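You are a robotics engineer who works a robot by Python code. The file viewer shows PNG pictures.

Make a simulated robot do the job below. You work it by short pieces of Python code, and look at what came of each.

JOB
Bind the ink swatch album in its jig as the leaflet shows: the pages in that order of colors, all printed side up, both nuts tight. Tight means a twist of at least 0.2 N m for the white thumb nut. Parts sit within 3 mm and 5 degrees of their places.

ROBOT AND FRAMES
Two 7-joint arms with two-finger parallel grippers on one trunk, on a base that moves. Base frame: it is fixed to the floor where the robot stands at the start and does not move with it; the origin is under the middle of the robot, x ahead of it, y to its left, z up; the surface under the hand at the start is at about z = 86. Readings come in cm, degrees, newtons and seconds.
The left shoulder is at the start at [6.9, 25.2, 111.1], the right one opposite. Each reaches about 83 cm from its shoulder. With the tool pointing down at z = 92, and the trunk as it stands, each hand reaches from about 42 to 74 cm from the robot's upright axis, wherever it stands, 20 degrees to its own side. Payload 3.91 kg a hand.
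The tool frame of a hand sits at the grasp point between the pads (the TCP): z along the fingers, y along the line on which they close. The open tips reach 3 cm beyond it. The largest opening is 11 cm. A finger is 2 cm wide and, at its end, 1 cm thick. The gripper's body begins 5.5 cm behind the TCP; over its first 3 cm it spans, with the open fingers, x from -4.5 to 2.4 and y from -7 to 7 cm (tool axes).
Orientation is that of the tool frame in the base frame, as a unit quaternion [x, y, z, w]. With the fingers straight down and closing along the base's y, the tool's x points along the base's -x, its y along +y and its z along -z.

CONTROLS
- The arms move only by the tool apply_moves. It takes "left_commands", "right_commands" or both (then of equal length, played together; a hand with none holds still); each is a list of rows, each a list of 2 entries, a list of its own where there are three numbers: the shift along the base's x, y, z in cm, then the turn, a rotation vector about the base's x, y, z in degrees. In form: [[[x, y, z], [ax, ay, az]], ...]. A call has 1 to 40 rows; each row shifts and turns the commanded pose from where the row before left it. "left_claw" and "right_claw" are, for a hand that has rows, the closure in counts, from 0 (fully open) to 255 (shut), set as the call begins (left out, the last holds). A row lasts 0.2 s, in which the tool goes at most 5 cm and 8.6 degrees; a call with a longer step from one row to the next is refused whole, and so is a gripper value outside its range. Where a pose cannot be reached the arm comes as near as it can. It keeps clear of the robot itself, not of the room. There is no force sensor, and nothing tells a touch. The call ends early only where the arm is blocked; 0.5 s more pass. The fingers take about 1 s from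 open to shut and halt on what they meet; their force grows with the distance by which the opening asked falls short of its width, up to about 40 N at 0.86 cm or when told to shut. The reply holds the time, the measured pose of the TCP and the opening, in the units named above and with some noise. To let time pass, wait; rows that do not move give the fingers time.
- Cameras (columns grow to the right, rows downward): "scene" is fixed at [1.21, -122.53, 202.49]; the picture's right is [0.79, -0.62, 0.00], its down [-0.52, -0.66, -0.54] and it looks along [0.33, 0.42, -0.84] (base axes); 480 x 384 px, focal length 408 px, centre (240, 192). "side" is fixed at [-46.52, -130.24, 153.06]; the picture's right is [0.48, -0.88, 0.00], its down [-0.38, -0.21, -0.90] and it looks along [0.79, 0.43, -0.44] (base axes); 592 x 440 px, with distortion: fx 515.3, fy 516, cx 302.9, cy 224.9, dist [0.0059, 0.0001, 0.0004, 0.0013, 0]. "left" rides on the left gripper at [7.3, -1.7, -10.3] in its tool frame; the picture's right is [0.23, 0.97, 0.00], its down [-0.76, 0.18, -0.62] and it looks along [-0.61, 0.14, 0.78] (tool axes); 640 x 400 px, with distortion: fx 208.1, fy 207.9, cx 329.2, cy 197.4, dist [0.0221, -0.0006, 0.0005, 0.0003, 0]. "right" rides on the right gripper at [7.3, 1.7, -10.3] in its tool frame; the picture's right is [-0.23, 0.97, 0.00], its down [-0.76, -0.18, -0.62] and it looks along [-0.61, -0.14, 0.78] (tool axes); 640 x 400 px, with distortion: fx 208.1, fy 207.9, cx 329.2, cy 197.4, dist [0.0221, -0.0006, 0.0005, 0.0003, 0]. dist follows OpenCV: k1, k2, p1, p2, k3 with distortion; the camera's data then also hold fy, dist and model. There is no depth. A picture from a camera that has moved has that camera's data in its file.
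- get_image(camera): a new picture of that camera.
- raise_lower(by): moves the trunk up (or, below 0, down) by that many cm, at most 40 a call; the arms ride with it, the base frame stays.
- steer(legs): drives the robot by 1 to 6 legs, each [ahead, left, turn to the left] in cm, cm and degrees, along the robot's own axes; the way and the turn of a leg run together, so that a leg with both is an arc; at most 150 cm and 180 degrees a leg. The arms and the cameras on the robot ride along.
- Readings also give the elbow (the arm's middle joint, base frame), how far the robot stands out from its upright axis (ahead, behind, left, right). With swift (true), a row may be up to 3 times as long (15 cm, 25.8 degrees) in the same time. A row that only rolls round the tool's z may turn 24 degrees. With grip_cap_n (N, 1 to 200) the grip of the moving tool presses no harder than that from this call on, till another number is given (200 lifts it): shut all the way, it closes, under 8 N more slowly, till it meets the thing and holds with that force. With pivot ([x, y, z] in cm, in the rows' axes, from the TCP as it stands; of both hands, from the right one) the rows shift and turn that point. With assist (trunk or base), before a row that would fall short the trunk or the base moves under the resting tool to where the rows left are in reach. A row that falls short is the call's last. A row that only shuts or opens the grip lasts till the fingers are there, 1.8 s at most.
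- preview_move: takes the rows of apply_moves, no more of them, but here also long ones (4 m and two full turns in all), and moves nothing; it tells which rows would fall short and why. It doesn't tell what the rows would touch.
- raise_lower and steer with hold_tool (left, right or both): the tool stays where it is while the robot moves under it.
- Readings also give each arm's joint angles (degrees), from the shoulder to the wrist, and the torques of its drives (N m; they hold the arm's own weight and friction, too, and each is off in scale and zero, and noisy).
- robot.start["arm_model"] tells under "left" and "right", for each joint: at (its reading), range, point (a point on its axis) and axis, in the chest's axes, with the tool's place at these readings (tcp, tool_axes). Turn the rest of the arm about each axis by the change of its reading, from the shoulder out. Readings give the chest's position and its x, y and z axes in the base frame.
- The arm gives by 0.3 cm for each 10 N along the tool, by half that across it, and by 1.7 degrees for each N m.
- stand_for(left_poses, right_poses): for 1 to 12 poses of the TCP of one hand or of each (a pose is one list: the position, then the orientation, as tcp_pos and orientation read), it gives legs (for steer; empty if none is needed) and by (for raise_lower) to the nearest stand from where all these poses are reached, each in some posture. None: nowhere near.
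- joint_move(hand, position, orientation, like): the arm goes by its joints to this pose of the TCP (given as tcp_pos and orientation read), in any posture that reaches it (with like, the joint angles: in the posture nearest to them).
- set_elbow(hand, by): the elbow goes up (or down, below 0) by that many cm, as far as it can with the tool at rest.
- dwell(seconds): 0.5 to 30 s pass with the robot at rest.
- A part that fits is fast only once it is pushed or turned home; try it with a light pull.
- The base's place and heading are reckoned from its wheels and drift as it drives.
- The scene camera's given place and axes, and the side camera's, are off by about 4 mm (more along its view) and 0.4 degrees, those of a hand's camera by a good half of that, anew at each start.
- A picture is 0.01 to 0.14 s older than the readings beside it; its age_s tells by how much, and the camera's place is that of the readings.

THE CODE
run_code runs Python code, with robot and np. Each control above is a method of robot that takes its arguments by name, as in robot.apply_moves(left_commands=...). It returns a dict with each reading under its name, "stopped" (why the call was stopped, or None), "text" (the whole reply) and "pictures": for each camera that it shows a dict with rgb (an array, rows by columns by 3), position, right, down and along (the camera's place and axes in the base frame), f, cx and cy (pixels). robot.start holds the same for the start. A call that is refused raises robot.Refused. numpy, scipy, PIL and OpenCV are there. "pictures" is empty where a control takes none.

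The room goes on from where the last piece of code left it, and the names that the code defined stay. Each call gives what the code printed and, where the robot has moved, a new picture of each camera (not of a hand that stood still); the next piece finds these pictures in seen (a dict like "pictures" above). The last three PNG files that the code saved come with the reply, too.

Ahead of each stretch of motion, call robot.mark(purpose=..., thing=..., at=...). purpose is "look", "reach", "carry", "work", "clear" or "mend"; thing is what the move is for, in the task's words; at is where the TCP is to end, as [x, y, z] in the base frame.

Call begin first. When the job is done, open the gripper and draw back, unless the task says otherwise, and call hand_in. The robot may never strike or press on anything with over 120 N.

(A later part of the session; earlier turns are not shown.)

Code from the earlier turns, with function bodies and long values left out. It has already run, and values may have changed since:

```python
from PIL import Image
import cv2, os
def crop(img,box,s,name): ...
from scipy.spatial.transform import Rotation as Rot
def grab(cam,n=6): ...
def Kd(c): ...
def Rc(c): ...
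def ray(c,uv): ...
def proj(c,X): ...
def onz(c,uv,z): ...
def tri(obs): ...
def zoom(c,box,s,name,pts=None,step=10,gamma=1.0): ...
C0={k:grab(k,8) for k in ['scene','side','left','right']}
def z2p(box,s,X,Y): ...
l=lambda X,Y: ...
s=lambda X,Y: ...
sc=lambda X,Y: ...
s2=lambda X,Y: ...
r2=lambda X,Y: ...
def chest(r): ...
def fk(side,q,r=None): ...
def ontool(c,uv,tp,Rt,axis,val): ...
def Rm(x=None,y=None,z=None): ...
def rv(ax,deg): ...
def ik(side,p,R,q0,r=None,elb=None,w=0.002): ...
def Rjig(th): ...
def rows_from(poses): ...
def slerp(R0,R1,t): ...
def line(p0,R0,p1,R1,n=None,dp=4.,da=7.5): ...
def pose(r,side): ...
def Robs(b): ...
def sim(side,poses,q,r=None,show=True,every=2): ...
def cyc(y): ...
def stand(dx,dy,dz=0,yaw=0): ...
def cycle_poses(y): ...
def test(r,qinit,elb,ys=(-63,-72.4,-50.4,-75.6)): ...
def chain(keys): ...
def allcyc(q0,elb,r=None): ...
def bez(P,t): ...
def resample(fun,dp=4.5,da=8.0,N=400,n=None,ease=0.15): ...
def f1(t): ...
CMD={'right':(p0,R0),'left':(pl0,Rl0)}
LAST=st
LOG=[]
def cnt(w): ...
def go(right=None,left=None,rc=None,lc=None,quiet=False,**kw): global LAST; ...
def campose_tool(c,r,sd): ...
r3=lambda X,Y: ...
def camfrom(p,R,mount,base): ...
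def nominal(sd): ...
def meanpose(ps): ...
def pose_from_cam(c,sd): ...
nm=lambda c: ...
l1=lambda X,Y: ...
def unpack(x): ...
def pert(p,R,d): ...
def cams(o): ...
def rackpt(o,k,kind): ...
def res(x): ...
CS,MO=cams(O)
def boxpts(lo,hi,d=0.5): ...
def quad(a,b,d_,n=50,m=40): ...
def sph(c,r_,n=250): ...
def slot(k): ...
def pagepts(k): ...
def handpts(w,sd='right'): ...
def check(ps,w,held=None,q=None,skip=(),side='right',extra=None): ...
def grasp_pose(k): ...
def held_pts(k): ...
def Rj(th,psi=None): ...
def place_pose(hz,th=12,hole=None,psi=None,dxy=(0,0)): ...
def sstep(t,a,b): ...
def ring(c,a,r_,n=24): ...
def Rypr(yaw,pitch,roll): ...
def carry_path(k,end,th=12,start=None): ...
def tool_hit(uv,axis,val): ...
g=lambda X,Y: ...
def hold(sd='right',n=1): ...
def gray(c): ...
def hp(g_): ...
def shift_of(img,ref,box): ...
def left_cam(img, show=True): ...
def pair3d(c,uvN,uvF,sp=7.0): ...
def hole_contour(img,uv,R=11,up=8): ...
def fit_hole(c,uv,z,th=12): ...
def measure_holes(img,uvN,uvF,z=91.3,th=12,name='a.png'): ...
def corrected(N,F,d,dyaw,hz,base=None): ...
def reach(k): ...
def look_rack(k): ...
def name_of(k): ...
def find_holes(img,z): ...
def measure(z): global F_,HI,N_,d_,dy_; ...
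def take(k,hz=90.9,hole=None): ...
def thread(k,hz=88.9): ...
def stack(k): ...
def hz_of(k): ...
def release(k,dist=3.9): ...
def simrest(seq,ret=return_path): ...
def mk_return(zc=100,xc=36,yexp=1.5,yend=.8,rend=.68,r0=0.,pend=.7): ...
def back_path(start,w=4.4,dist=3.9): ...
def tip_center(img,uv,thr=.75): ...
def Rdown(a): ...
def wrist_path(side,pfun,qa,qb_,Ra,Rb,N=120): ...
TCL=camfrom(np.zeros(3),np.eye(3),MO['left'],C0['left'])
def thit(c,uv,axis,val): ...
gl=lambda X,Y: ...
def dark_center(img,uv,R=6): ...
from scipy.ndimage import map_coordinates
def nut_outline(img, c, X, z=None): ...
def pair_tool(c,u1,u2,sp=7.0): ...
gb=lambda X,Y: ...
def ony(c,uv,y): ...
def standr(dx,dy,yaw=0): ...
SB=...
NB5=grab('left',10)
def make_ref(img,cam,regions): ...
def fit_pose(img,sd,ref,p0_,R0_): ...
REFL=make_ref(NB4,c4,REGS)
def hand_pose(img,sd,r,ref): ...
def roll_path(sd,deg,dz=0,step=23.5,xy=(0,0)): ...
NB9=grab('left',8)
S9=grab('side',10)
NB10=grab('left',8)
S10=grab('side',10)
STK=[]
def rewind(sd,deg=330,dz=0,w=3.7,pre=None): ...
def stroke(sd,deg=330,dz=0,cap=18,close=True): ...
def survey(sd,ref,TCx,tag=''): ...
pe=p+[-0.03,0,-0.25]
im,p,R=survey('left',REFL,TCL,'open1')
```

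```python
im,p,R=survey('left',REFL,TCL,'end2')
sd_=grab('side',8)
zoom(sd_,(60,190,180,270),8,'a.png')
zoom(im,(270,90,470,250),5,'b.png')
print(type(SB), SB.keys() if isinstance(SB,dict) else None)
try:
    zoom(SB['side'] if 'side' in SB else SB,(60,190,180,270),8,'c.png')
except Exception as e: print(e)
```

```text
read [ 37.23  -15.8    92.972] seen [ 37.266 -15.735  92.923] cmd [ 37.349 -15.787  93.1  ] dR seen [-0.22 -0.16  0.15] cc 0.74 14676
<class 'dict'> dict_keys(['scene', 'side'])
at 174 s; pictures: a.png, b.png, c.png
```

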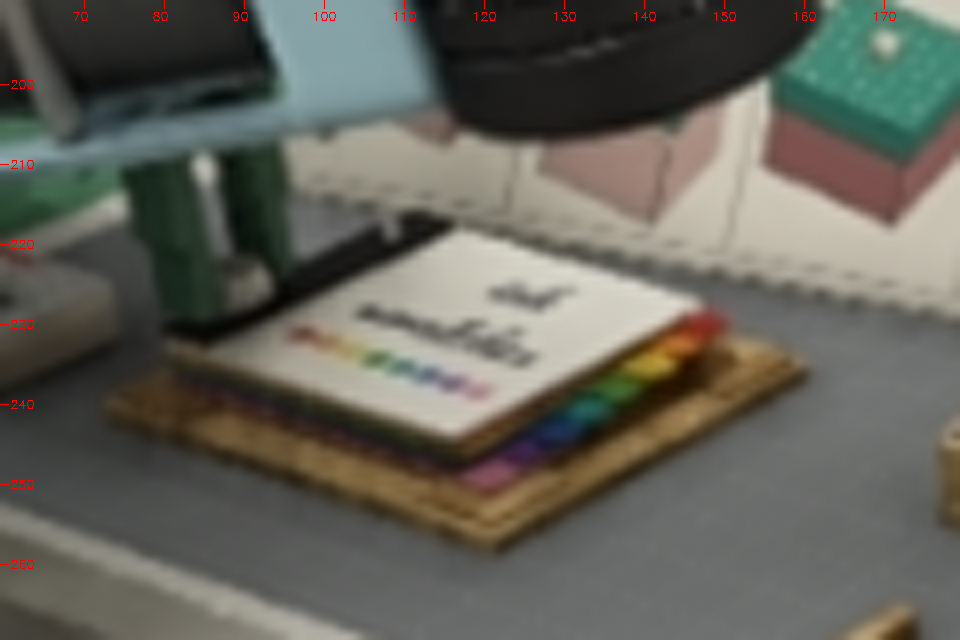

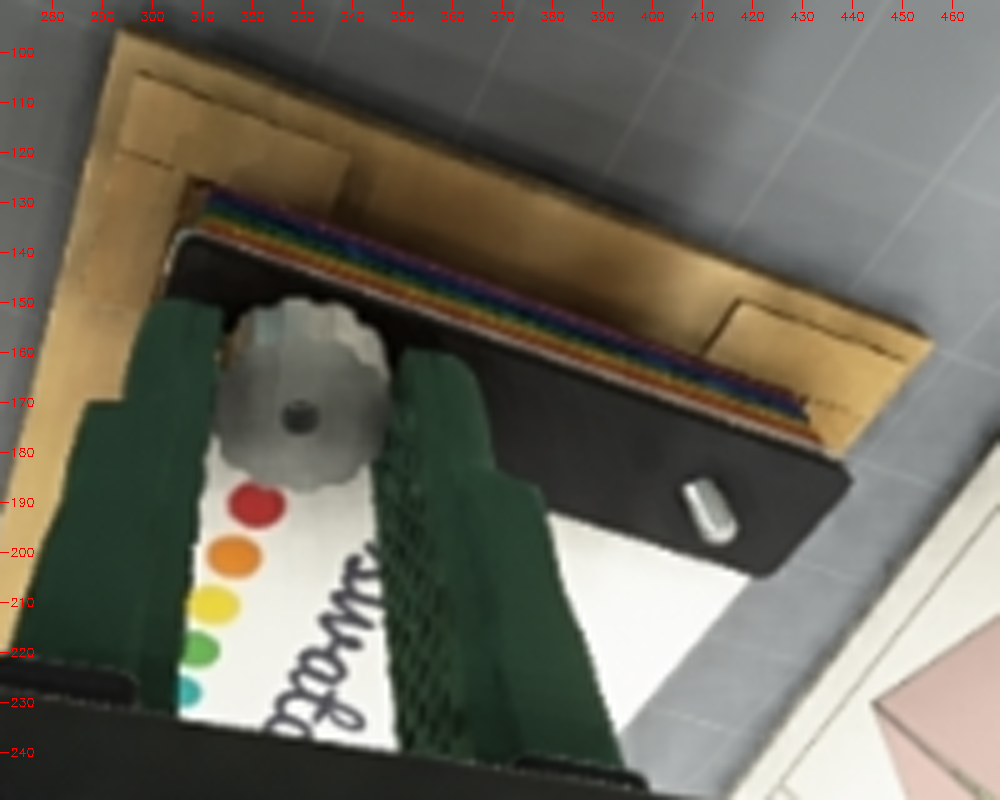

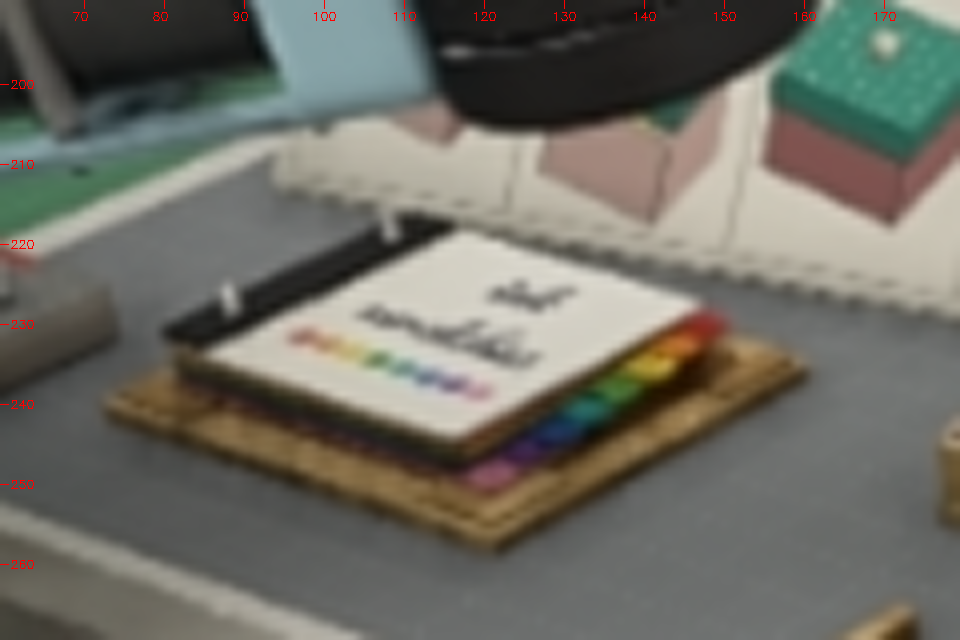

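```python
for z in (1.9,2.0,2.1,2.2):
    print(z,nut_outline(im,TCL,np.array([0,-.055,z])))
try:
    r=rewind('left',dz=-0.12)
except robot.Refused as e:
    print('refused',e)
```

```text
1.9 (np.float64(1.3721666666666674), np.float64(1.780000000000001), array([ 0.235, -0.007]), np.float64(0.03564715452494595), np.float64(9.037450523292998))
2.0 (np.float64(1.3892500000000005), np.float64(1.7300000000000009), array([ 0.182, -0.016]), np.float64(0.03972411089676683), np.float64(8.993128299607724))
2.1 (np.float64(1.4001666666666672), np.float64(1.7100000000000009), array([0.134, 0.012]), np.float64(0.0534562228276039), np.float64(10.98702226565725))
2.2 (np.float64(1.4115833333333336), np.float64(1.6800000000000008), array([0.088, 0.023]), np.float64(0.0467007992476588), np.float64(12.093628688080365))
left [ 37.25 -15.79  92.99] dp [-0.1  -0.    0.01] dR [-0.19 -0.12  0.17] w 3.67 q [126.7, -12.7, -95.9, 85.9, -81.8, 82.7, 163.9] tq [17.76, 2.77, 9.35, -0.17, 0.01, 0.14, -0.14] t 178.2
at 178 s; pictures: scene, left, side
```

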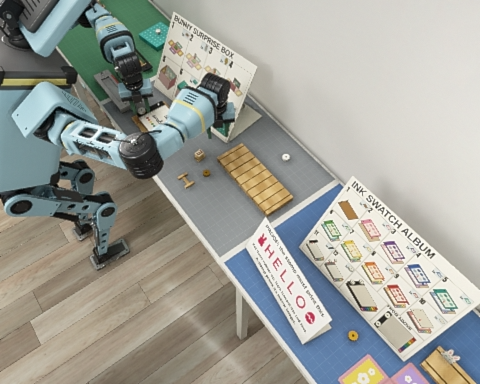

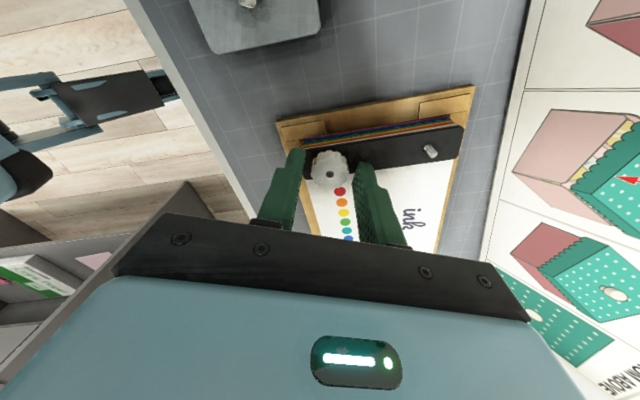

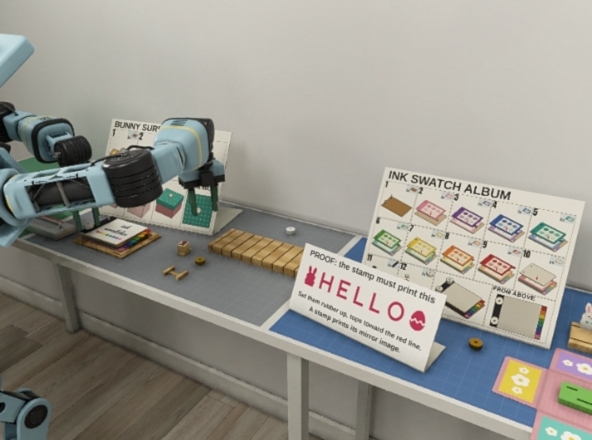

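```python
im,p,R=survey('left',REFL,TCL,'open2')
im1,p1,R1=STK[0][1:4]
a=zoom(im1,(290,130,380,200),10,None); b=zoom(im,(290,130,380,200),10,None)
Image.fromarray(np.vstack([a,b])).save('a.png')
for box in [(318,162,343,183),(380,135,455,150),(415,140,445,165)]:
    print(box,shift_of(im,im1,box))
```

```text
read [ 37.236 -15.774  92.943] seen [ 37.239 -15.814  92.82 ] cmd [ 37.349 -15.787  92.98 ] dR seen [ 0.29 -0.11  0.31] cc 0.82 18135
(318, 162, 343, 183) (array([0.739, 0.848]), 0.9898714313532329)
(380, 135, 455, 150) (array([1.504, 1.266]), 0.9867125678414188)
(415, 140, 445, 165) (array([1.559, 1.383]), 0.9867377135942655)
at 178 s; pictures: a.png
```

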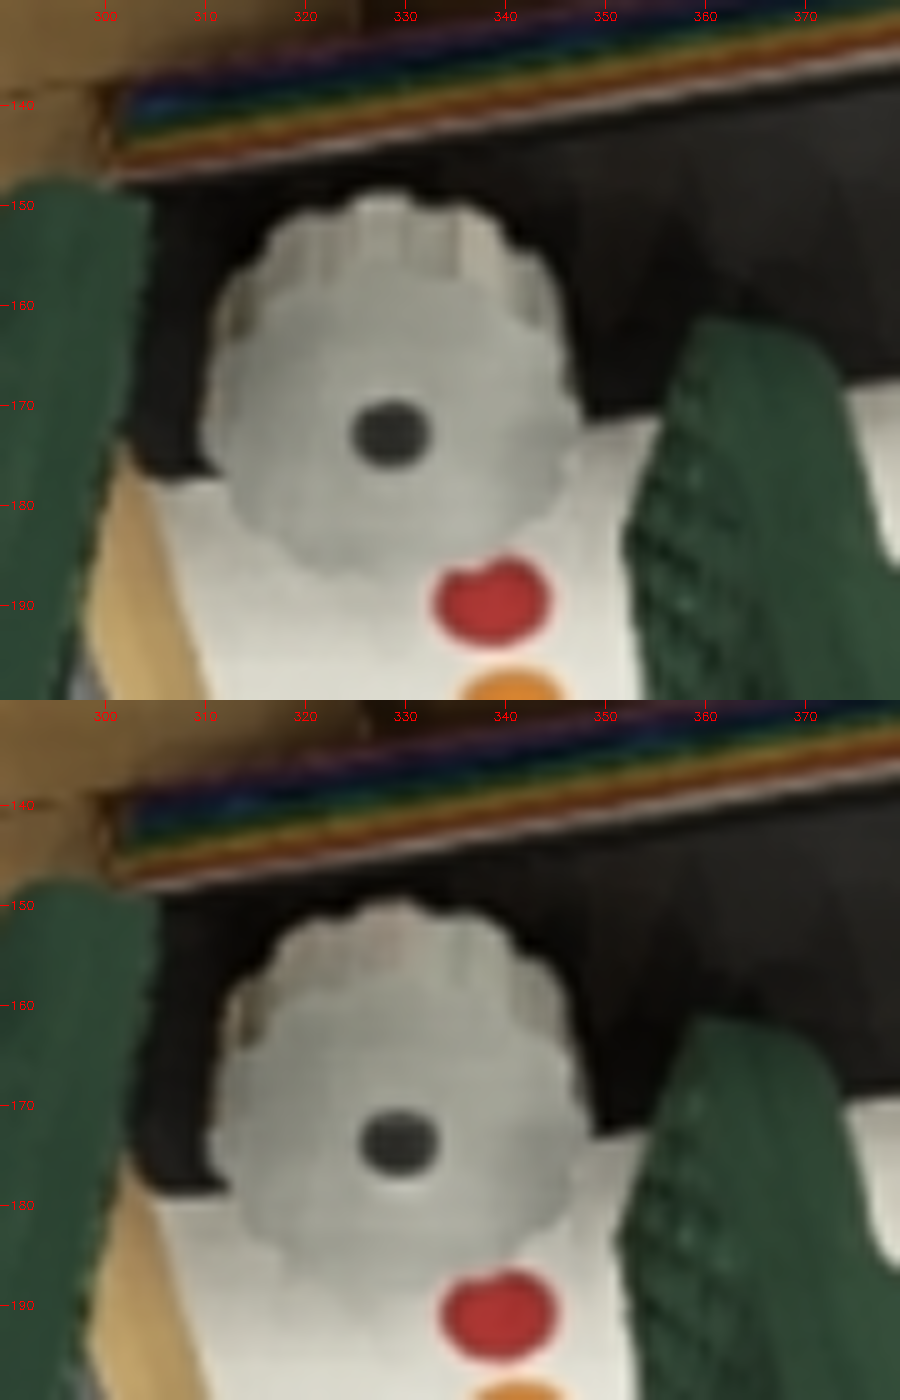

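```python
def tq7(sd,n=10):
    v=[];o=[]
    for i in range(n):
        r=robot.get_image(camera=sd); v.append(r[sd+'_joint torques'][-1]); o.append(np.degrees(Rot.from_matrix(pose(r,sd)[1]@CMD[sd][1].T).as_rotvec())[2])
    return np.round(np.mean(v),3),np.round(np.std(v),3),np.round(np.mean(o),2)
def nut_z(im,p,R,sd,axis):
    c=camfrom(p,R,MO[sd],C0[sd])
    g=im['rgb'].astype(float).mean(2); sub=g[160:186,316:344]
    sub=cv2.GaussianBlur(sub,(0,0),1.5); iy,ix=np.unravel_index(np.argmin(sub[3:-3,3:-3]),sub[3:-3,3:-3].shape); ix+=319; iy+=163
    w=g[iy-6:iy+7,ix-6:ix+7]; thr=(np.median(w)+w.min())/2; m=np.clip((np.median(w)-w)/(np.median(w)-w.min())-.25,0,.5)
    yy,xx=np.mgrid[iy-6:iy+7,ix-6:ix+7]; uv=np.array([(m*xx).sum()/m.sum(),(m*yy).sum()/m.sum()])
    zs=np.arange(89.5,92,.005); P=np.c_[np.full_like(zs,axis[0]),np.full_like(zs,axis[1]),zs]; d=np.linalg.norm(proj(c,P)-uv,axis=1)
    return uv.round(2),zs[d.argmin()].round(3),d.min().round(2)
for s in STK: print(s[0],nut_z(s[1],s[2],s[3],'left',(37.25,-15.74)))
r=stroke('left',dz=-0.075); print(tq7('left'))
im,p,R=survey('left',REFL,TCL,'end3'); print(nut_z(im,p,R,'left',(37.25,-15.74)))
```

```text
open1 (array([328.58, 172.96]), np.float64(91.045), np.float64(0.4))
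end2 (array([329.64, 173.34]), np.float64(90.895), np.float64(0.1))
open2 (array([329.34, 173.85]), np.float64(90.945), np.float64(0.42))
left [ 37.2  -15.85  92.82] dp [-0.15 -0.06 -0.08] dR [-0.24 -0.09 -0.09] w 2.47 q [119.9, -12.4, -89.9, 86.0, -89.1, 89.7, -165.7] tq [16.39, 0.83, 8.7, 1.05, 0.05, -0.03, -0.16] t 182.5
Traceback (most recent call last):
  File "code102", line 15, in <module>
    r=stroke('left',dz=-0.075); print(tq7('left'))
                                      ~~~^^^^^^^^
  File "code102", line 4, in tq7
    r=robot.get_image(camera=sd); v.append(r[sd+'_joint torques'][-1]); o.append(np.degrees(Rot.from_matrix(pose(r,sd)[1]@CMD[sd][1].T).as_rotvec())[2])
                                           ~^^^^^^^^^^^^^^^^^^^^^
KeyError: 'left_joint torques'
at 182 s; pictures: scene, left, side
```

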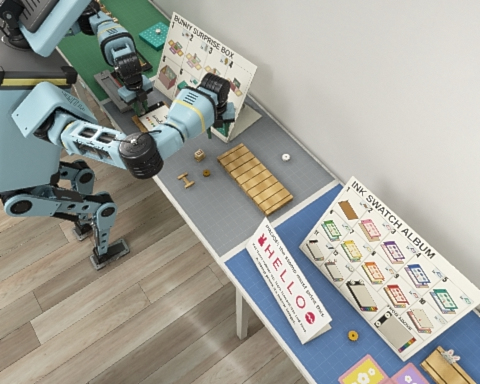

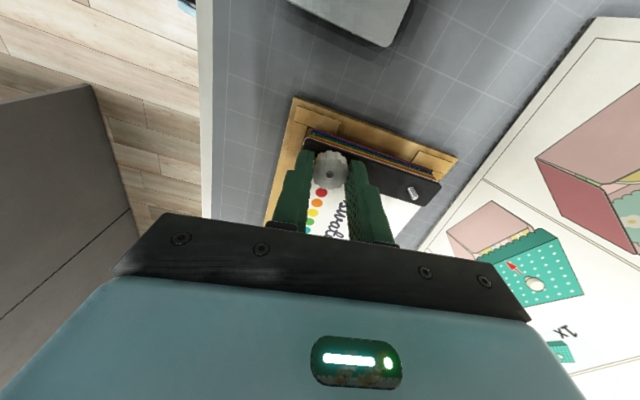

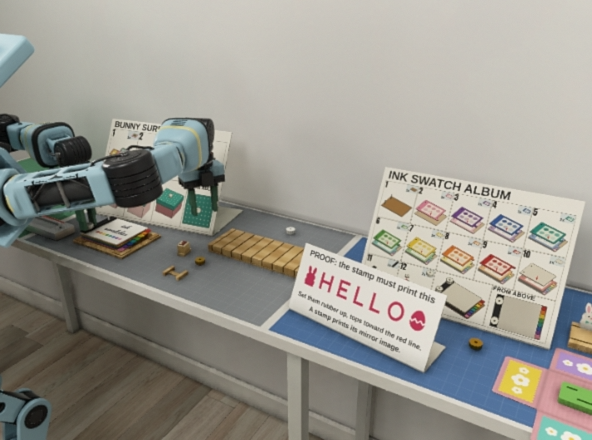

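```python
im,p,R=survey('left',REFL,TCL,'end3'); print(nut_z(im,p,R,'left',(37.25,-15.74)))
a=zoom(STK[1][1],(290,120,440,210),7,None); b=zoom(im,(290,120,440,210),7,None)
Image.fromarray(np.vstack([a,b])).save('a.png')
sd_=grab('side',8)
zoom(sd_,(70,205,125,245),16,'b.png',gamma=.7)
print(robot.get_image(camera='left').keys())
```

```text
read [ 37.251 -15.869  92.776] seen [ 37.238 -15.74   92.738] cmd [ 37.349 -15.787  92.905] dR seen [-0.2  -0.25 -0.09] cc 0.73 14616
(array([329.33, 174.3 ]), np.float64(90.825), np.float64(0.57))
dict_keys(['stopped', 'text', 'taken', 'pictures'])
at 182 s; pictures: a.png, b.png
```

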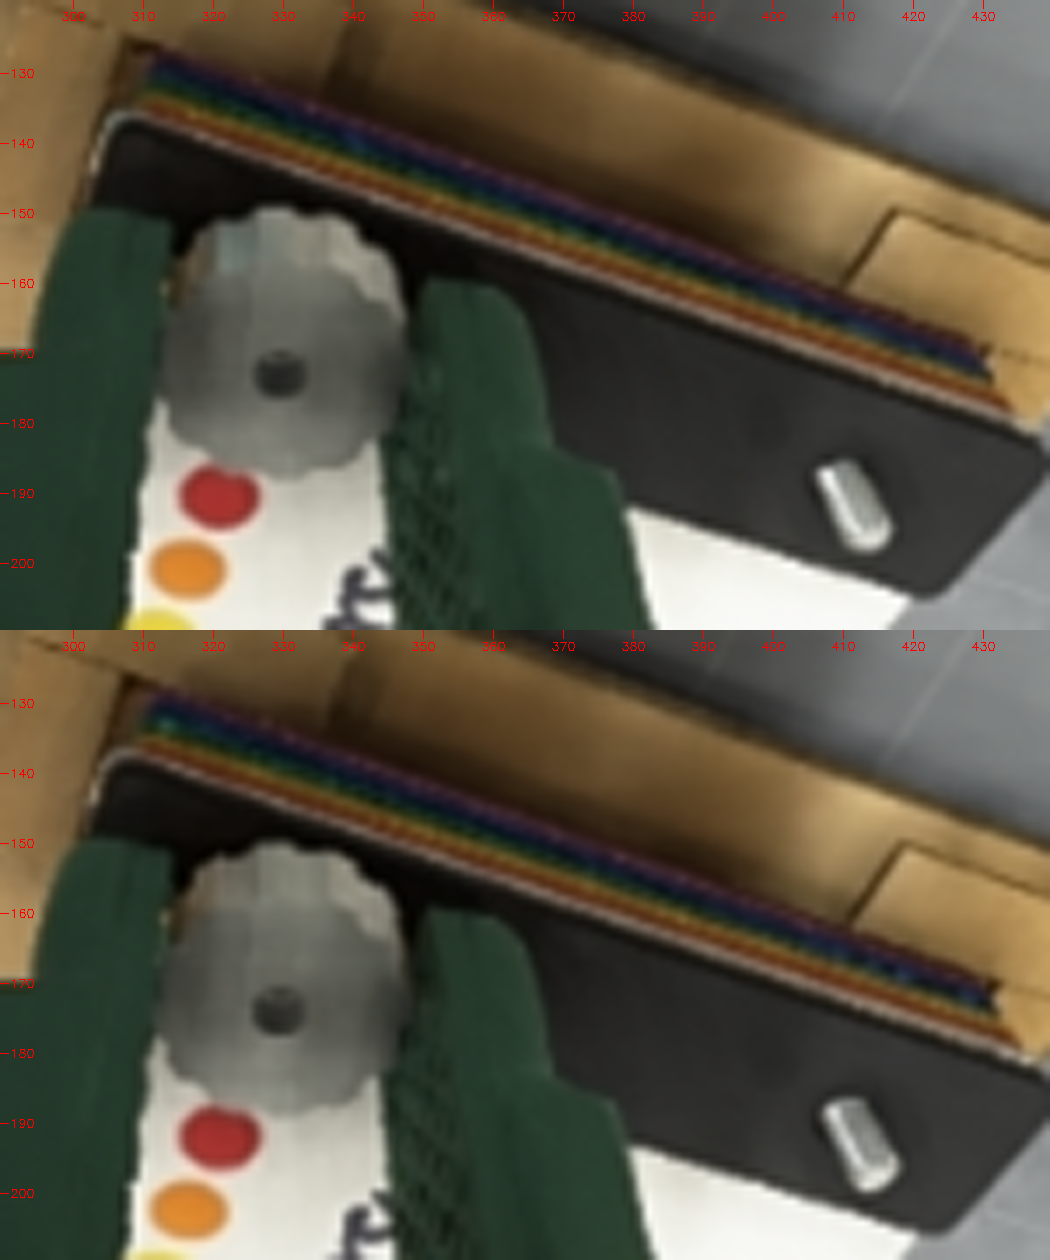

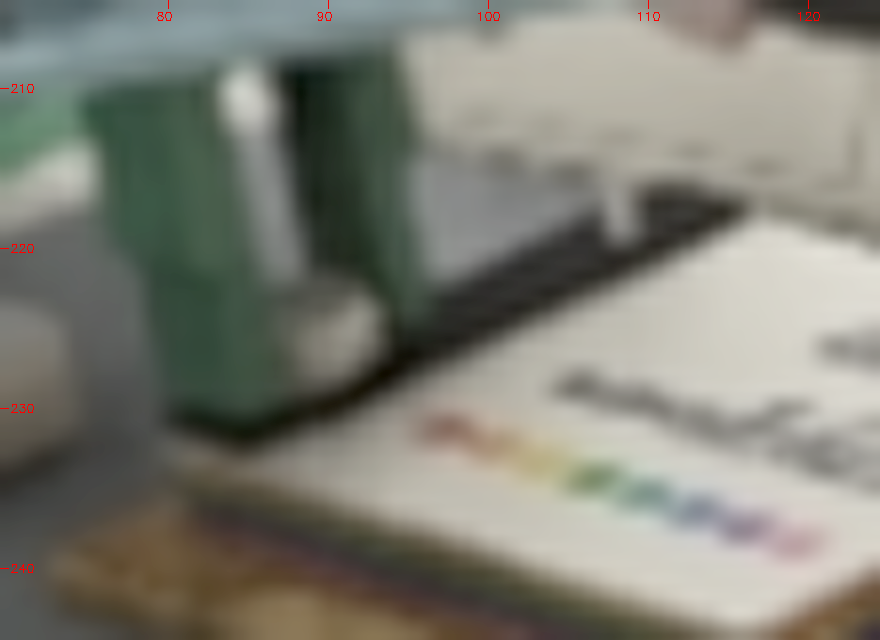

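```python
def stroke(sd,deg=330,dz=0,cap=18,close=True,xy=(0,0)):
    robot.mark(purpose='work',thing='white thumb nut',at=list(CMD[sd][0]+[xy[0],xy[1],dz]))
    ps=roll_path(sd,deg,dz=dz,step=23.8,xy=xy)
    if close: ps=[ps[0]]+ps
    kw={'left':dict(left=ps,lc=255),'right':dict(right=ps,rc=255)}[sd]
    return go(grip_cap_n=cap,**kw)
def rewind(sd,deg=330,dz=0,w=3.7,xy=(0,0)):
    robot.mark(purpose='work',thing='white thumb nut',at=list(CMD[sd][0]+[xy[0],xy[1],dz]))
    ps=roll_path(sd,-deg,dz=dz,step=23.8,xy=xy); ps=[ps[0]]+ps
    kw={'left':dict(left=ps,lc=cnt(w)),'right':dict(right=ps,rc=cnt(w))}[sd]
    return go(**kw)
S3=sd_
r=rewind('left',dz=0.1)
im,p,R=survey('left',REFL,TCL,'open3'); print(nut_z(im,p,R,'left',(37.25,-15.74)))
r=stroke('left',dz=-0.1,xy=(0.2,0))
im,p,R=survey('left',REFL,TCL,'end4'); print(nut_z(im,p,R,'left',(37.25,-15.74)))
ref=[s for s in STK if s[0]=='end3'][0][1]
for nm,box in [('grid',(230,20,420,90)),('jigL',(285,90,345,125)),('jigR',(415,140,462,172)),('bar',(380,165,440,205)),('nut',(318,162,343,183))]:
    print(nm,shift_of(im,ref,box))
sd_=grab('side',8)
for nm,box in [('jig corner',(108,245,136,262)),('jig right',(145,228,166,245)),('cover',(95,222,135,243)),('rack',(215,230,270,260))]:
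    print(nm,shift_of(sd_,S3,box))
```

```text
left [ 37.13 -15.78  92.8 ] dp [-0.22  0.01 -0.2 ] dR [-0.22  0.13  0.43] w 3.67 q [127.3, -12.9, -95.6, 85.8, -81.3, 83.1, 164.1] tq [17.61, 2.09, 9.43, -0.38, 0.09, 0.14, -0.11] t 186.3
  read [ 37.19  -15.834  92.813] seen [ 37.222 -15.823  92.82 ] cmd [ 37.349 -15.787  93.005] dR seen [0.35 0.09 0.45] cc 0.83 18075
(array([329.48, 173.53]), np.float64(90.92), np.float64(0.6))
left [ 37.3  -15.82  92.78] dp [-0.25 -0.03 -0.12] dR [-0.41  0.06  0.  ] w 2.44 q [120.3, -12.3, -89.8, 85.9, -88.7, 89.6, -165.8] tq [17.69, 2.03, 8.56, -0.44, -0.66, 0.28, -0.16] t 190.3
  read [ 37.329 -15.838  92.741] seen [ 37.271 -15.731  92.727] cmd [ 37.549 -15.787  92.905] dR seen [-0.35 -0.11 -0.07] cc 0.73 14578
(array([329.64, 173.63]), np.float64(90.74), np.float64(0.15))
grid (array([-0.244, -0.261]), 0.9923233219170619)
jigL (array([-0.176, -0.118]), 0.9876919304082962)
jigR (array([-0.001,  0.108]), 0.9941174816921226)
bar (array([0.082, 0.068]), 0.9956599850286775)
nut (array([ 0.225, -0.571]), 0.9797972538256117)
jig corner (array([-0.075,  0.036]), 0.9953827488214482)
jig right (array([-0.069, -0.008]), 0.9956518237002618)
cover (array([-0.047, -0.023]), 0.9991912252918401)
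rack (array([ 0.014, -0.014]), 0.9996578705747757)
at 190 s; pictures: scene, side
```

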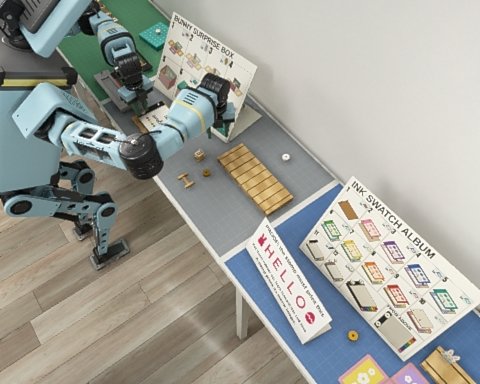

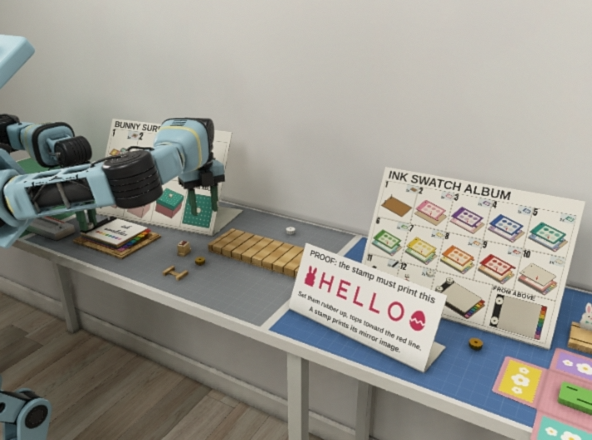

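```python
AXN=(37.25,-15.74)
def lobe_phase(im,X,TCx):
    # phase of the 12 lobes from the near (camera side) bottom/top outline against the dark bar
    g_=im['rgb'].astype(float).mean(2); a=np.radians(np.arange(-50,50.1,1)); out=[]
    rr=np.arange(1.0,1.7,.01)
    for t in a:
        uv=proj(TCx,X+np.stack([rr*np.cos(t),rr*np.sin(t),0*rr],1)); v=map_coordinates(g_,[uv[:,1],uv[:,0]],order=3)
        d=np.gradient(v); w=np.clip(-d-(-d).max()*.5,0,None); out.append((rr*w).sum()/w.sum())
    out=np.array(out); A=np.c_[np.ones_like(a),a,a*a,np.cos(12*a),np.sin(12*a)]; c=np.linalg.lstsq(A,out,rcond=None)[0]
    return round(float(np.degrees(np.arctan2(c[4],c[3]))/12),1),round(float(np.hypot(c[3],c[4])),3),round(float(c[0]),3)
def look_nut(sd,tag,ref,TCx,ax):
    im,p,R=survey(sd,ref,TCx,tag); nz=nut_z(im,p,R,sd,ax); X=R.T@(np.array([ax[0],ax[1],nz[1]-1.1])-p)
    print('  ',tag,'nut',nz,'lobes',lobe_phase(im,X,TCx)); return im
for s in STK:
    nz=nut_z(s[1],s[2],s[3],'left',AXN); X=s[3].T@(np.array([*AXN,nz[1]-1.1])-s[2]); print(s[0],nz[1],X.round(2),lobe_phase(s[1],X,TCL))
r=rewind('left',xy=(-0.2,0))
im=look_nut('left','open4',REFL,TCL,AXN)
r=stroke('left',dz=-0.07,cap=6)
im=look_nut('left','end5',REFL,TCL,AXN)
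zoom(im,(290,120,440,210),7,'a.png')
```

```text
open1 91.045 [ 0.06 -0.07  3.07] (13.1, 0.042, 1.219)
end2 90.895 [ 0.01 -0.02  3.13] (14.3, 0.039, 1.246)
open2 90.945 [ 0.06 -0.02  2.98] (13.8, 0.043, 1.222)
end3 90.825 [ 0.01 -0.    3.01] (13.7, 0.044, 1.237)
open3 90.92 [0.07 0.   3.  ] (14.3, 0.05, 1.24)
end4 90.74 [ 0.01 -0.03  3.09] (-14.4, 0.045, 1.261)
left [ 37.29 -15.83  92.74] dp [-0.06 -0.04 -0.16] dR [-0.25 -0.03  0.17] w 3.74 q [126.1, -12.8, -95.2, 85.9, -82.7, 83.7, 164.2] tq [18.28, 1.76, 9.13, -0.06, 0.07, 0.01, -0.11] t 194.0
  read [ 37.222 -15.755  92.729] seen [ 37.271 -15.796  92.712] cmd [ 37.349 -15.787  92.905] dR seen [ 0.37 -0.11  0.27] cc 0.81 18045
   open4 nut (array([328.92, 173.86]), np.float64(90.795), np.float64(0.43)) lobes (14.1, 0.052, 1.247)
left [ 37.25 -15.77  92.5 ] dp [-0.1   0.02 -0.33] dR [-0.24 -0.09 -0.16] w 2.45 q [119.9, -12.4, -89.9, 85.9, -89.1, 89.8, -165.8] tq [17.95, 1.11, 9.47, 0.81, 0.08, 0.13, -0.1] t 198.4
  read [ 37.305 -15.786  92.573] seen [ 37.266 -15.722  92.533] cmd [ 37.349 -15.787  92.835] dR seen [-0.12 -0.08 -0.22] cc 0.72 14658
   end5 nut (array([329.16, 175.72]), np.float64(90.78), np.float64(0.34)) lobes (4.2, 0.047, 1.28)
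at 198 s; pictures: scene, side, a.png
```

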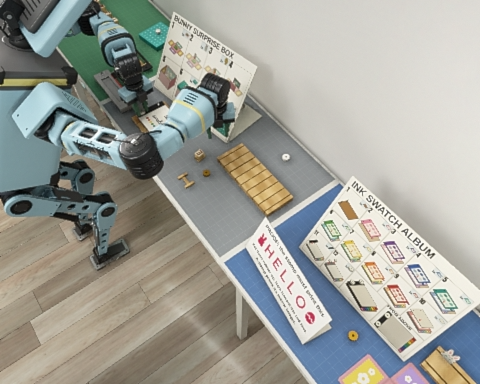

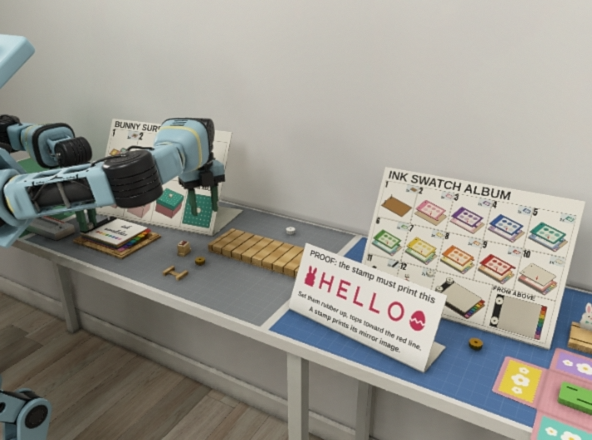

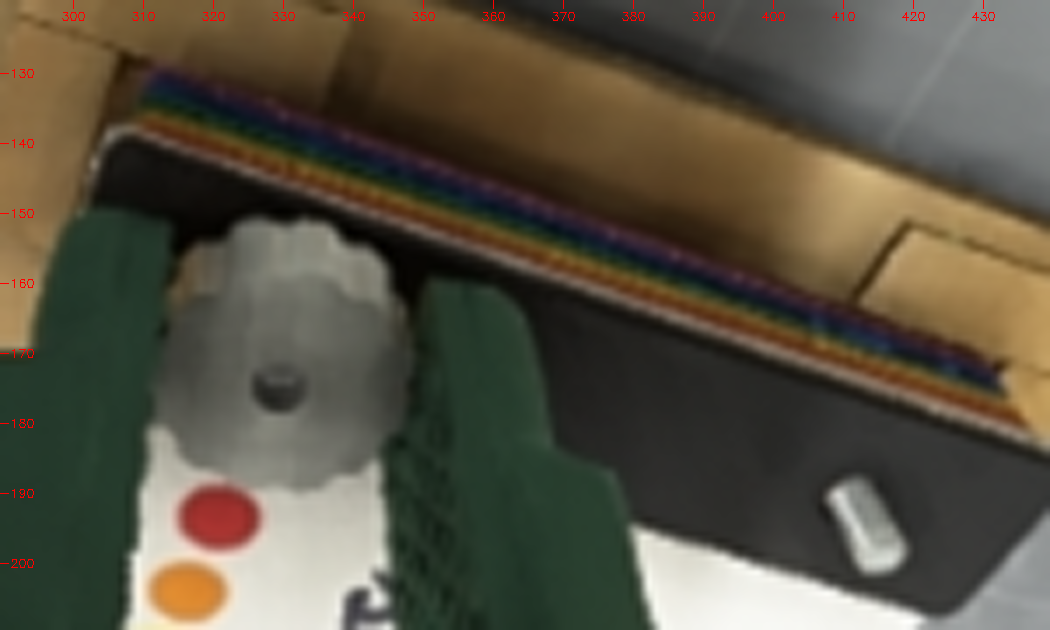

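```python
def hole_edges(im,c0):
    g=im['rgb'].astype(float).mean(2); pts=[]
    for a in np.radians(np.arange(-10,191,10)):
        rr=np.arange(1.5,6.5,.05); v=map_coordinates(g,[c0[1]+rr*np.sin(a),c0[0]+rr*np.cos(a)],order=3); d=np.gradient(v); w=np.clip(d-d.max()*.6,0,None); r_=(rr*w).sum()/w.sum()
        pts.append([c0[0]+r_*np.cos(a),c0[1]+r_*np.sin(a)])
    pts=np.array(pts)
    from scipy.optimize import least_squares
    f=lambda c:np.hypot((pts[:,0]-c[0])/3.85,(pts[:,1]-c[1])/3.4)-1
    return least_squares(f,c0).x
def nut_z2(im,p,R,sd,axis):
    c=camfrom(p,R,MO[sd],C0[sd]); uv=nut_z(im,p,R,sd,axis)[0]; uv=hole_edges(im,uv); uv=hole_edges(im,uv)
    zs=np.arange(89.5,92,.005); P=np.c_[np.full_like(zs,axis[0]),np.full_like(zs,axis[1]),zs]; d=np.linalg.norm(proj(c,P)-uv,axis=1)
    return uv.round(2),zs[d.argmin()].round(3),d.min().round(2)
for s in STK: print(s[0],s[2].round(2),nut_z2(s[1],s[2],s[3],'left',AXN),s[4])
ims=[zoom(s[1],(305,143,355,195),9,None,gamma=.8) for s in STK if s[0].startswith('end')]
Image.fromarray(np.hstack(ims)).save('a.png')
print([(l['time_s'],l['chest position'],l['left_tcp_pos'][2]) for l in LOG[-9:]])
```

```text
open1 [ 37.29 -15.84  93.01] (array([328.61, 172.93]), np.float64(91.04), np.float64(0.37)) [17.65, 2.17, 9.35, -0.5, 0.07, 0.1, -0.16]
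end2 [ 37.27 -15.74  92.92] (array([329.57, 173.05]), np.float64(90.855), np.float64(0.04)) [17.56, 1.0, 9.56, 0.49, -0.08, 0.13, -0.14]
open2 [ 37.24 -15.81  92.82] (array([329.47, 173.85]), np.float64(90.945), np.float64(0.29)) [17.76, 2.77, 9.35, -0.17, 0.01, 0.14, -0.14]
end3 [ 37.24 -15.74  92.74] (array([329.3 , 174.12]), np.float64(90.8), np.float64(0.6)) [16.39, 0.83, 8.7, 1.05, 0.05, -0.03, -0.16]
open3 [ 37.22 -15.82  92.82] (array([329.56, 173.29]), np.float64(90.89), np.float64(0.52)) [17.61, 2.09, 9.43, -0.38, 0.09, 0.14, -0.11]
end4 [ 37.27 -15.73  92.73] (array([329.58, 173.17]), np.float64(90.68), np.float64(0.09)) [17.69, 2.03, 8.56, -0.44, -0.66, 0.28, -0.16]
open4 [ 37.27 -15.8   92.71] (array([329.03, 173.5 ]), np.float64(90.75), np.float64(0.32)) [18.28, 1.76, 9.13, -0.06, 0.07, 0.01, -0.11]
end5 [ 37.27 -15.72  92.53] (array([329.42, 175.06]), np.float64(90.695), np.float64(0.07)) [17.95, 1.11, 9.47, 0.81, 0.08, 0.13, -0.1]
[(166.5, [5.12, -0.09, 111.96], 93.09), (170.2, [5.18, -0.01, 111.91], 93.07), (174.5, [5.15, 0.0, 112.23], 93.07), (178.2, [5.15, 0.0, 112.24], 92.99), (182.5, [5.14, 0.01, 112.24], 92.82), (186.3, [5.28, -0.02, 111.79], 92.8), (190.3, [5.06, 0.06, 111.95], 92.78), (194.0, [5.11, 0.13, 112.06], 92.74), (198.4, [5.12, 0.12, 112.06], 92.5)]
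at 198 s; pictures: a.png
```

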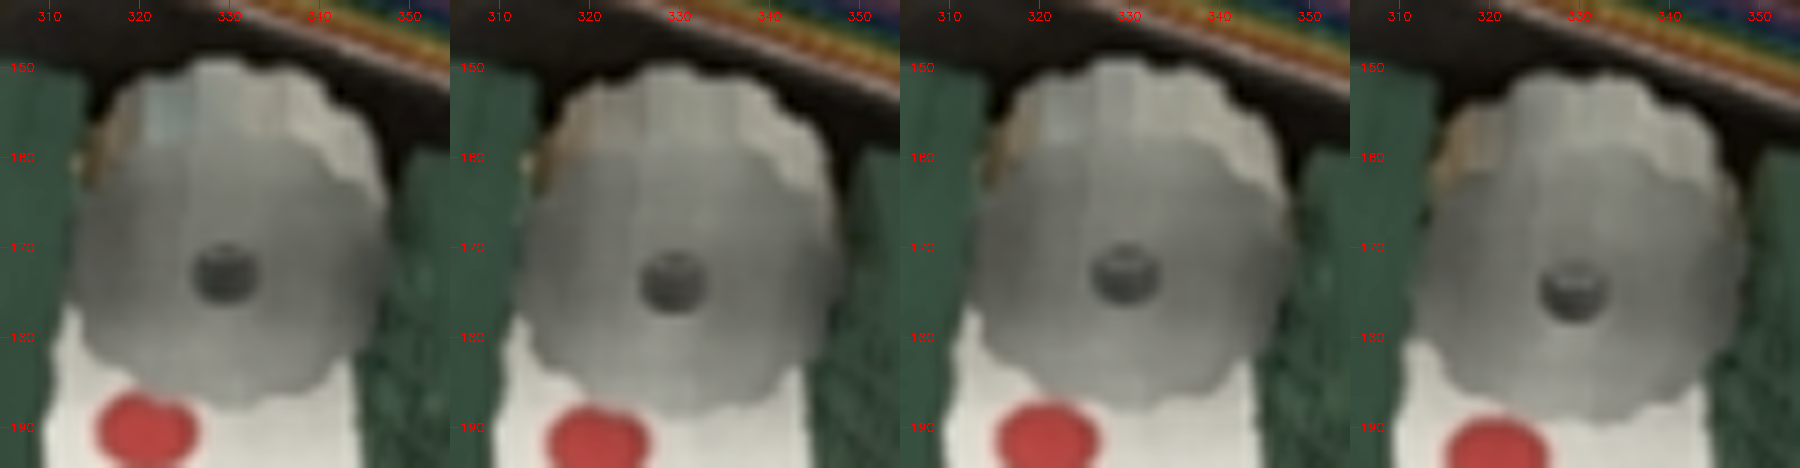

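```python
def look_nut(sd,tag,ref,TCx,ax):
    im,p,R=survey(sd,ref,TCx,tag); nz=nut_z2(im,p,R,sd,ax); X=R.T@(np.array([ax[0],ax[1],nz[1]-1.1])-p)
    print('  ',tag,'nut',nz,'lobes',lobe_phase(im,X,TCx)); return im
r=rewind('left',dz=0.15)
im=look_nut('left','open5',REFL,TCL,AXN)
r=stroke('left',deg=320,dz=-0.07,cap=8)
im=look_nut('left','end6',REFL,TCL,AXN)
ims=[zoom(s[1],(305,143,355,195),9,None,gamma=.8) for s in STK if s[0].startswith('end')][-4:]
ims2=[zoom(s[1],(305,143,355,195),9,None,gamma=.8) for s in STK if s[0].startswith('open')][-4:]
Image.fromarray(np.vstack([np.hstack(ims2),np.hstack(ims)])).save('a.png')
```

```text
left [ 37.27 -15.66  92.75] dp [-0.08  0.13 -0.23] dR [-0.16  0.03  0.33] w 3.77 q [125.3, -12.6, -95.2, 86.0, -83.2, 83.7, 164.2] tq [18.23, 2.06, 9.22, 0.16, 0.07, 0.01, -0.12] t 202.1
  read [ 37.285 -15.638  92.729] seen [ 37.267 -15.753  92.648] cmd [ 37.349 -15.787  92.985] dR seen [0.35 0.03 0.44] cc 0.81 18020
   open5 nut (array([329.41, 174.6 ]), np.float64(90.765), np.float64(0.18)) lobes (3.8, 0.044, 1.22)
left [ 37.19 -15.76  92.66] dp [-0.16  0.03 -0.26] dR [-0.41  0.02  0.1 ] w 2.52 q [119.6, -12.3, -90.1, 86.0, -89.2, 89.4, -155.6] tq [17.66, 0.27, 9.8, 0.44, -0.18, -0.12, -0.22] t 207.0
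  read [ 37.205 -15.75   92.605] seen [ 37.274 -15.63   92.559] cmd [ 37.349 -15.787  92.915] dR seen [-0.96 -0.18  0.06] cc 0.79 12527
   end6 nut (array([329.44, 174.73]), np.float64(90.61), np.float64(0.55)) lobes (-10.7, 0.048, 1.239)
at 207 s; pictures: scene, left, side, a.png
```

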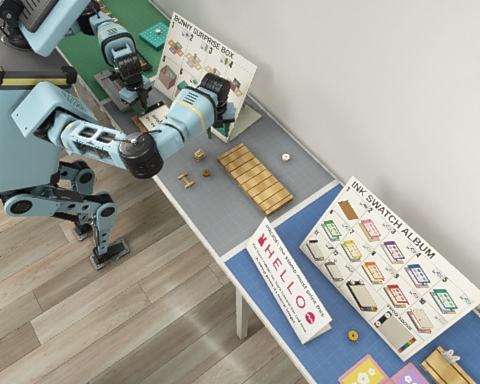

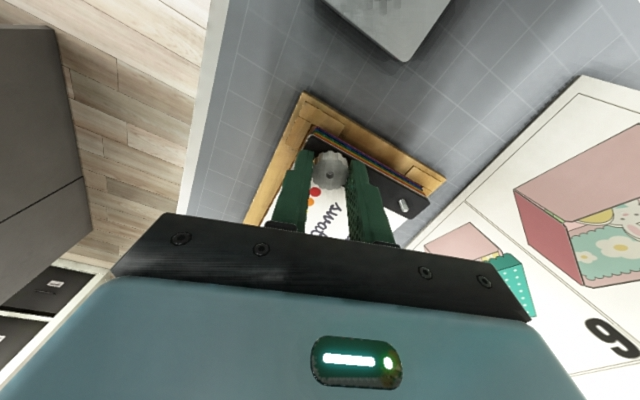

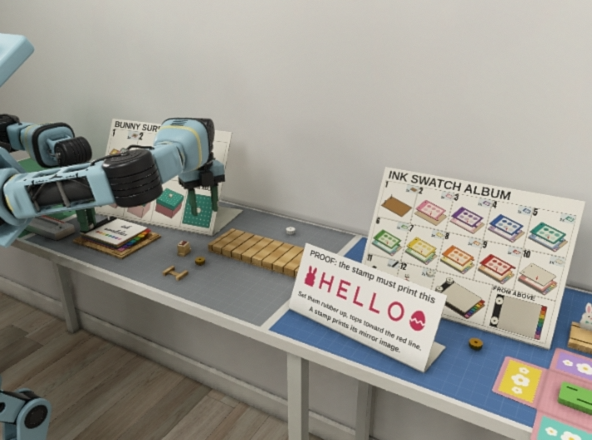

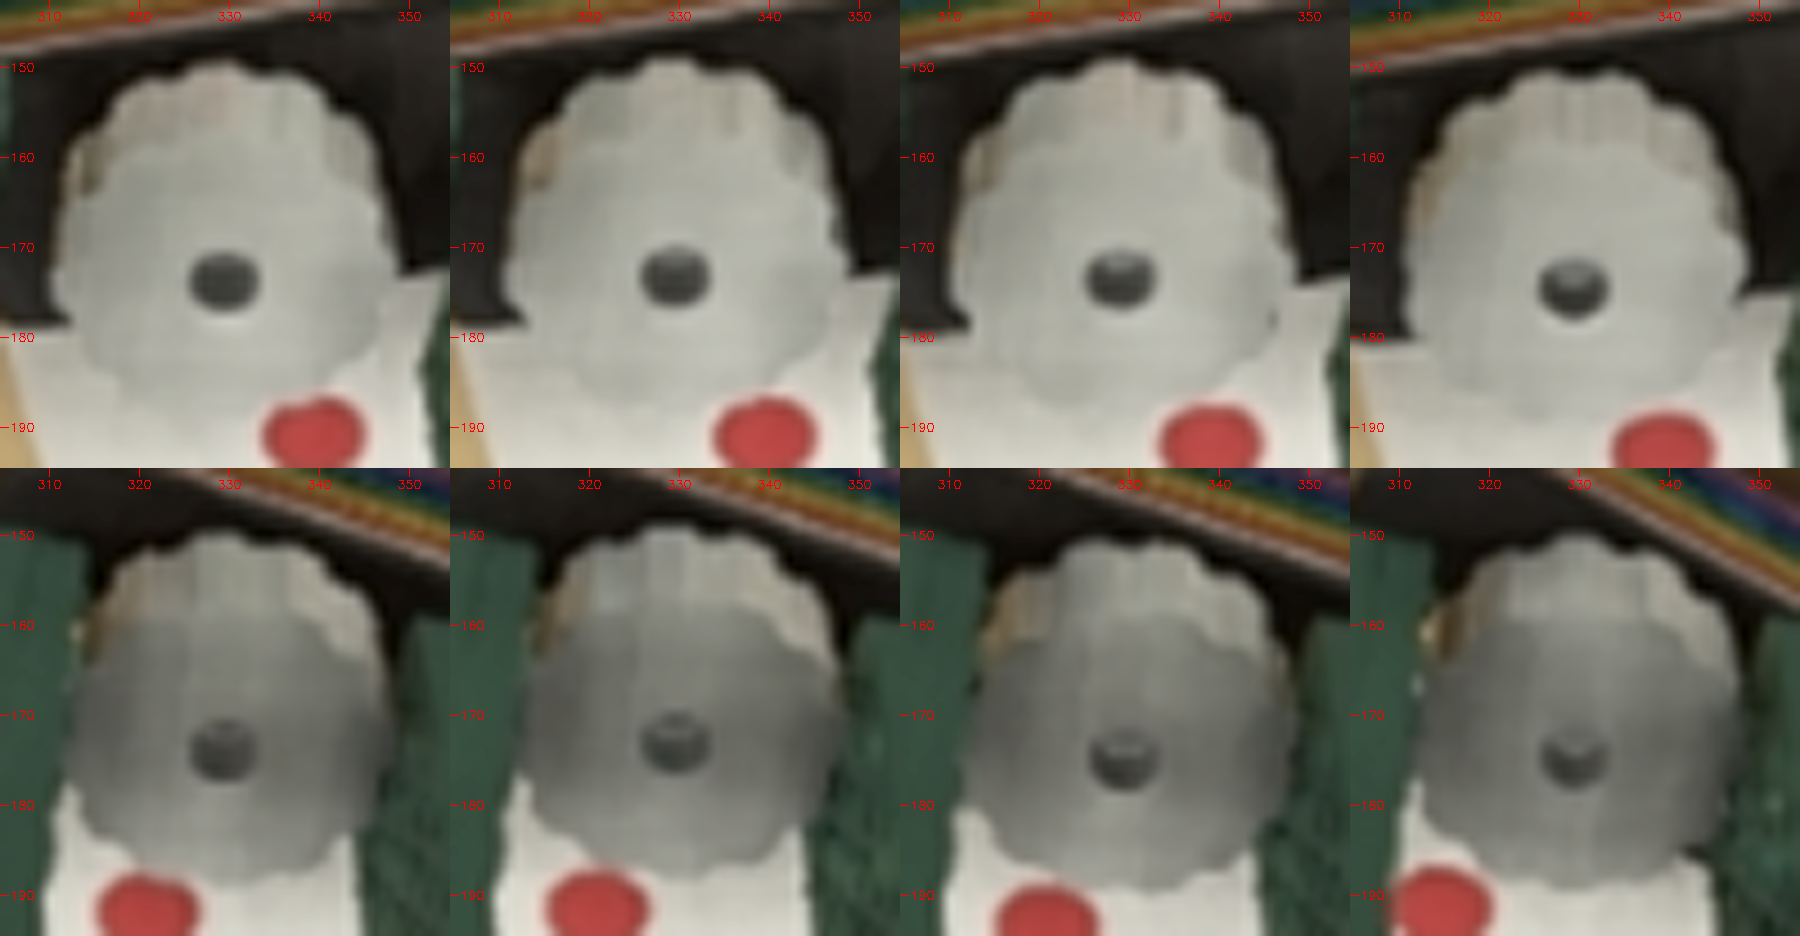

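```python
import matplotlib
```

```text
Traceback (most recent call last):
  File "code108", line 1, in <module>
    import matplotlib
ModuleNotFoundError: No module named 'matplotlib'
at 207 s; pictures: none, as the robot has not moved
```

```python
ys=np.arange(-5,5.01,.5)
print('      ',ys)
tiles=[]
for s in STK:
    uv=nut_z2(s[1],s[2],s[3],'left',AXN)[0]; g=s[1]['rgb'].astype(float).mean(2)
    v=np.mean([map_coordinates(g,[uv[1]+ys,uv[0]+dx+0*ys],order=3) for dx in(-.7,0,.7)],0)
    print(s[0].ljust(6),' '.join('%3d'%x for x in v))
    yy,xx=np.mgrid[-6:6:.06,-6:6:.06]; t=map_coordinates(g,[uv[1]+yy,uv[0]+xx],order=3); t=np.clip((t-20)/(np.median(t)-20),0,1.1)*230; tiles.append((s[0],t.astype(np.uint8)))
o=np.hstack([t for n,t in tiles if n.startswith('open')]); e=np.hstack([t for n,t in tiles if n.startswith('end')])
w=max(o.shape[1],e.shape[1]); pad=lambda a:np.pad(a,((0,0),(0,w-a.shape[1])))
Image.fromarray(np.vstack([pad(o),pad(e)])).save('a.png')
s=[s for s in STK if s[0]=='open4'][0]; c=camfrom(s[2],s[3],MO['left'],C0['left'])
F_=np.array([44.25,-15.91])
pts=[proj(c,np.array([*F_,z])) for z in (89.25,90.35)]
print(pts)
ring=lambda z,r_:[proj(c,np.array([F_[0]+r_*np.cos(a),F_[1]+r_*np.sin(a),z])) for a in np.radians(np.arange(0,360,45))]
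zoom(s[1],(412,132,448,168),24,'b.png',pts=ring(89.25,.25)+ring(90.35,.25))
```

```text
[-5.  -4.5 -4.  -3.5 -3.  -2.5 -2.  -1.5 -1.  -0.5  0.   0.5  1.   1.5  2.   2.5  3.   3.5  4.   4.5  5. ]
open1  154 158 152 123  86  61  49  43  40  40  41  42  41  40  43  57  81 114 144 159 163
end2    95  97  92  77  64  61  60  51  41  36  36  36  37  35  36  43  58  80  99 107 109
open2  154 155 149 125  93  73  63  54  45  41  41  42  42  41  44  59  87 130 169 185 180
end3    97  95  87  72  61  61  62  59  53  47  43  42  42  41  40  44  62  93 117 121 118
open3  161 163 151 129 109  94  83  72  60  49  43  42  42  41  42  52  82 123 154 169 174
end4   101 101  94  79  66  60  64  70  70  60  50  45  43  42  42  45  59  83 101 108 110
open4  160 160 154 141 122 106 100  93  76  58  47  43  41  41  43  55  84 121 152 171 175
end5    92  90  86  78  71  69  72  77  76  62  48  42  41  40  39  42  59  91 118 126 124
open5  153 150 142 128 108  93  90  91  88  77  57  41  36  35  37  48  75 112 149 171 172
end6    91  89  86  82  79  77  79  81  81  71  55  44  42  42  42  47  58  76  95 106 106
[array([[428.073, 148.264]]), array([[434.311, 155.476]])]
Traceback (most recent call last):
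  File "code109", line 17, in <module>
    zoom(s[1],(412,132,448,168),24,'b.png',pts=ring(89.25,.25)+ring(90.35,.25))
    ~~~~^^^^^^^^^^^^^^^^^^^^^^^^^^^^^^^^^^^^^^^^^^^^^^^^^^^^^^^^^^^^^^^^^^^^^^^
  File "code3", line 48, in zoom
    cv2.drawMarker(im,(int((p[0]-x0+.5)*s),int((p[1]-y0+.5)*s)),(0,255,255),cv2.MARKER_CROSS,9,1)
                       ~~~^^^^^^^^^^^^^^^^
TypeError: only length-1 arrays can be converted to Python scalars
at 207 s; pictures: a.png
```

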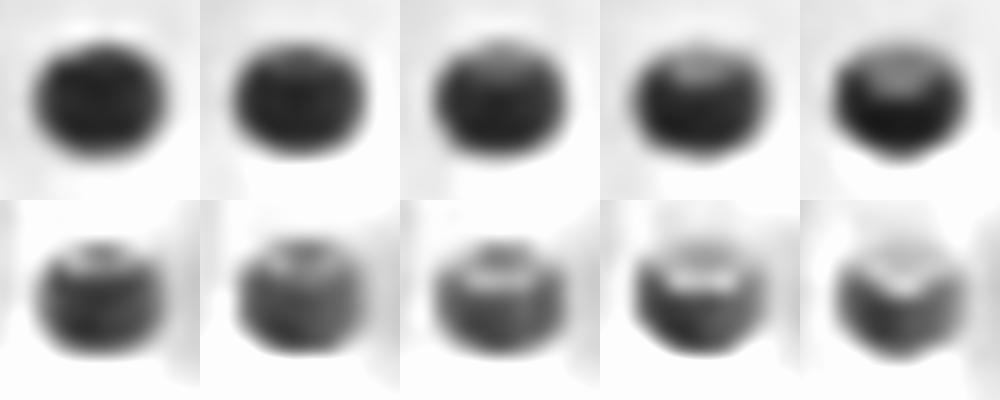

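```python
r=stroke('left',deg=9.5,cap=18)
im=look_nut('left','end6b',REFL,TCL,AXN)
s=[s for s in STK if s[0]=='open4'][0]; c=camfrom(s[2],s[3],MO['left'],C0['left'])
ring=lambda z,r_:[proj(c,np.array([F_[0]+r_*np.cos(a),F_[1]+r_*np.sin(a),z]))[0] for a in np.radians(np.arange(0,360,45))]
zoom(s[1],(412,132,448,168),24,'b.png',pts=ring(89.25,.25)+ring(90.35,.25))
```

```text
left [ 37.19 -15.78  92.67] dp [-0.16  0.01 -0.25] dR [-0.41  0.06  0.31] w 2.45 q [119.5, -12.3, -90.1, 86.0, -89.2, 89.4, -165.0] tq [17.6, 0.52, 9.58, 0.57, -0.13, 0.12, -0.24] t 207.7
  read [ 37.222 -15.763  92.632] seen [ 37.273 -15.719  92.549] cmd [ 37.349 -15.787  92.915] dR seen [-0.28 -0.05  0.37] cc 0.72 14476
   end6b nut (array([329.5 , 174.31]), np.float64(90.625), np.float64(0.08)) lobes (10.1, 0.047, 1.237)
at 208 s; pictures: scene, left, side, b.png
```

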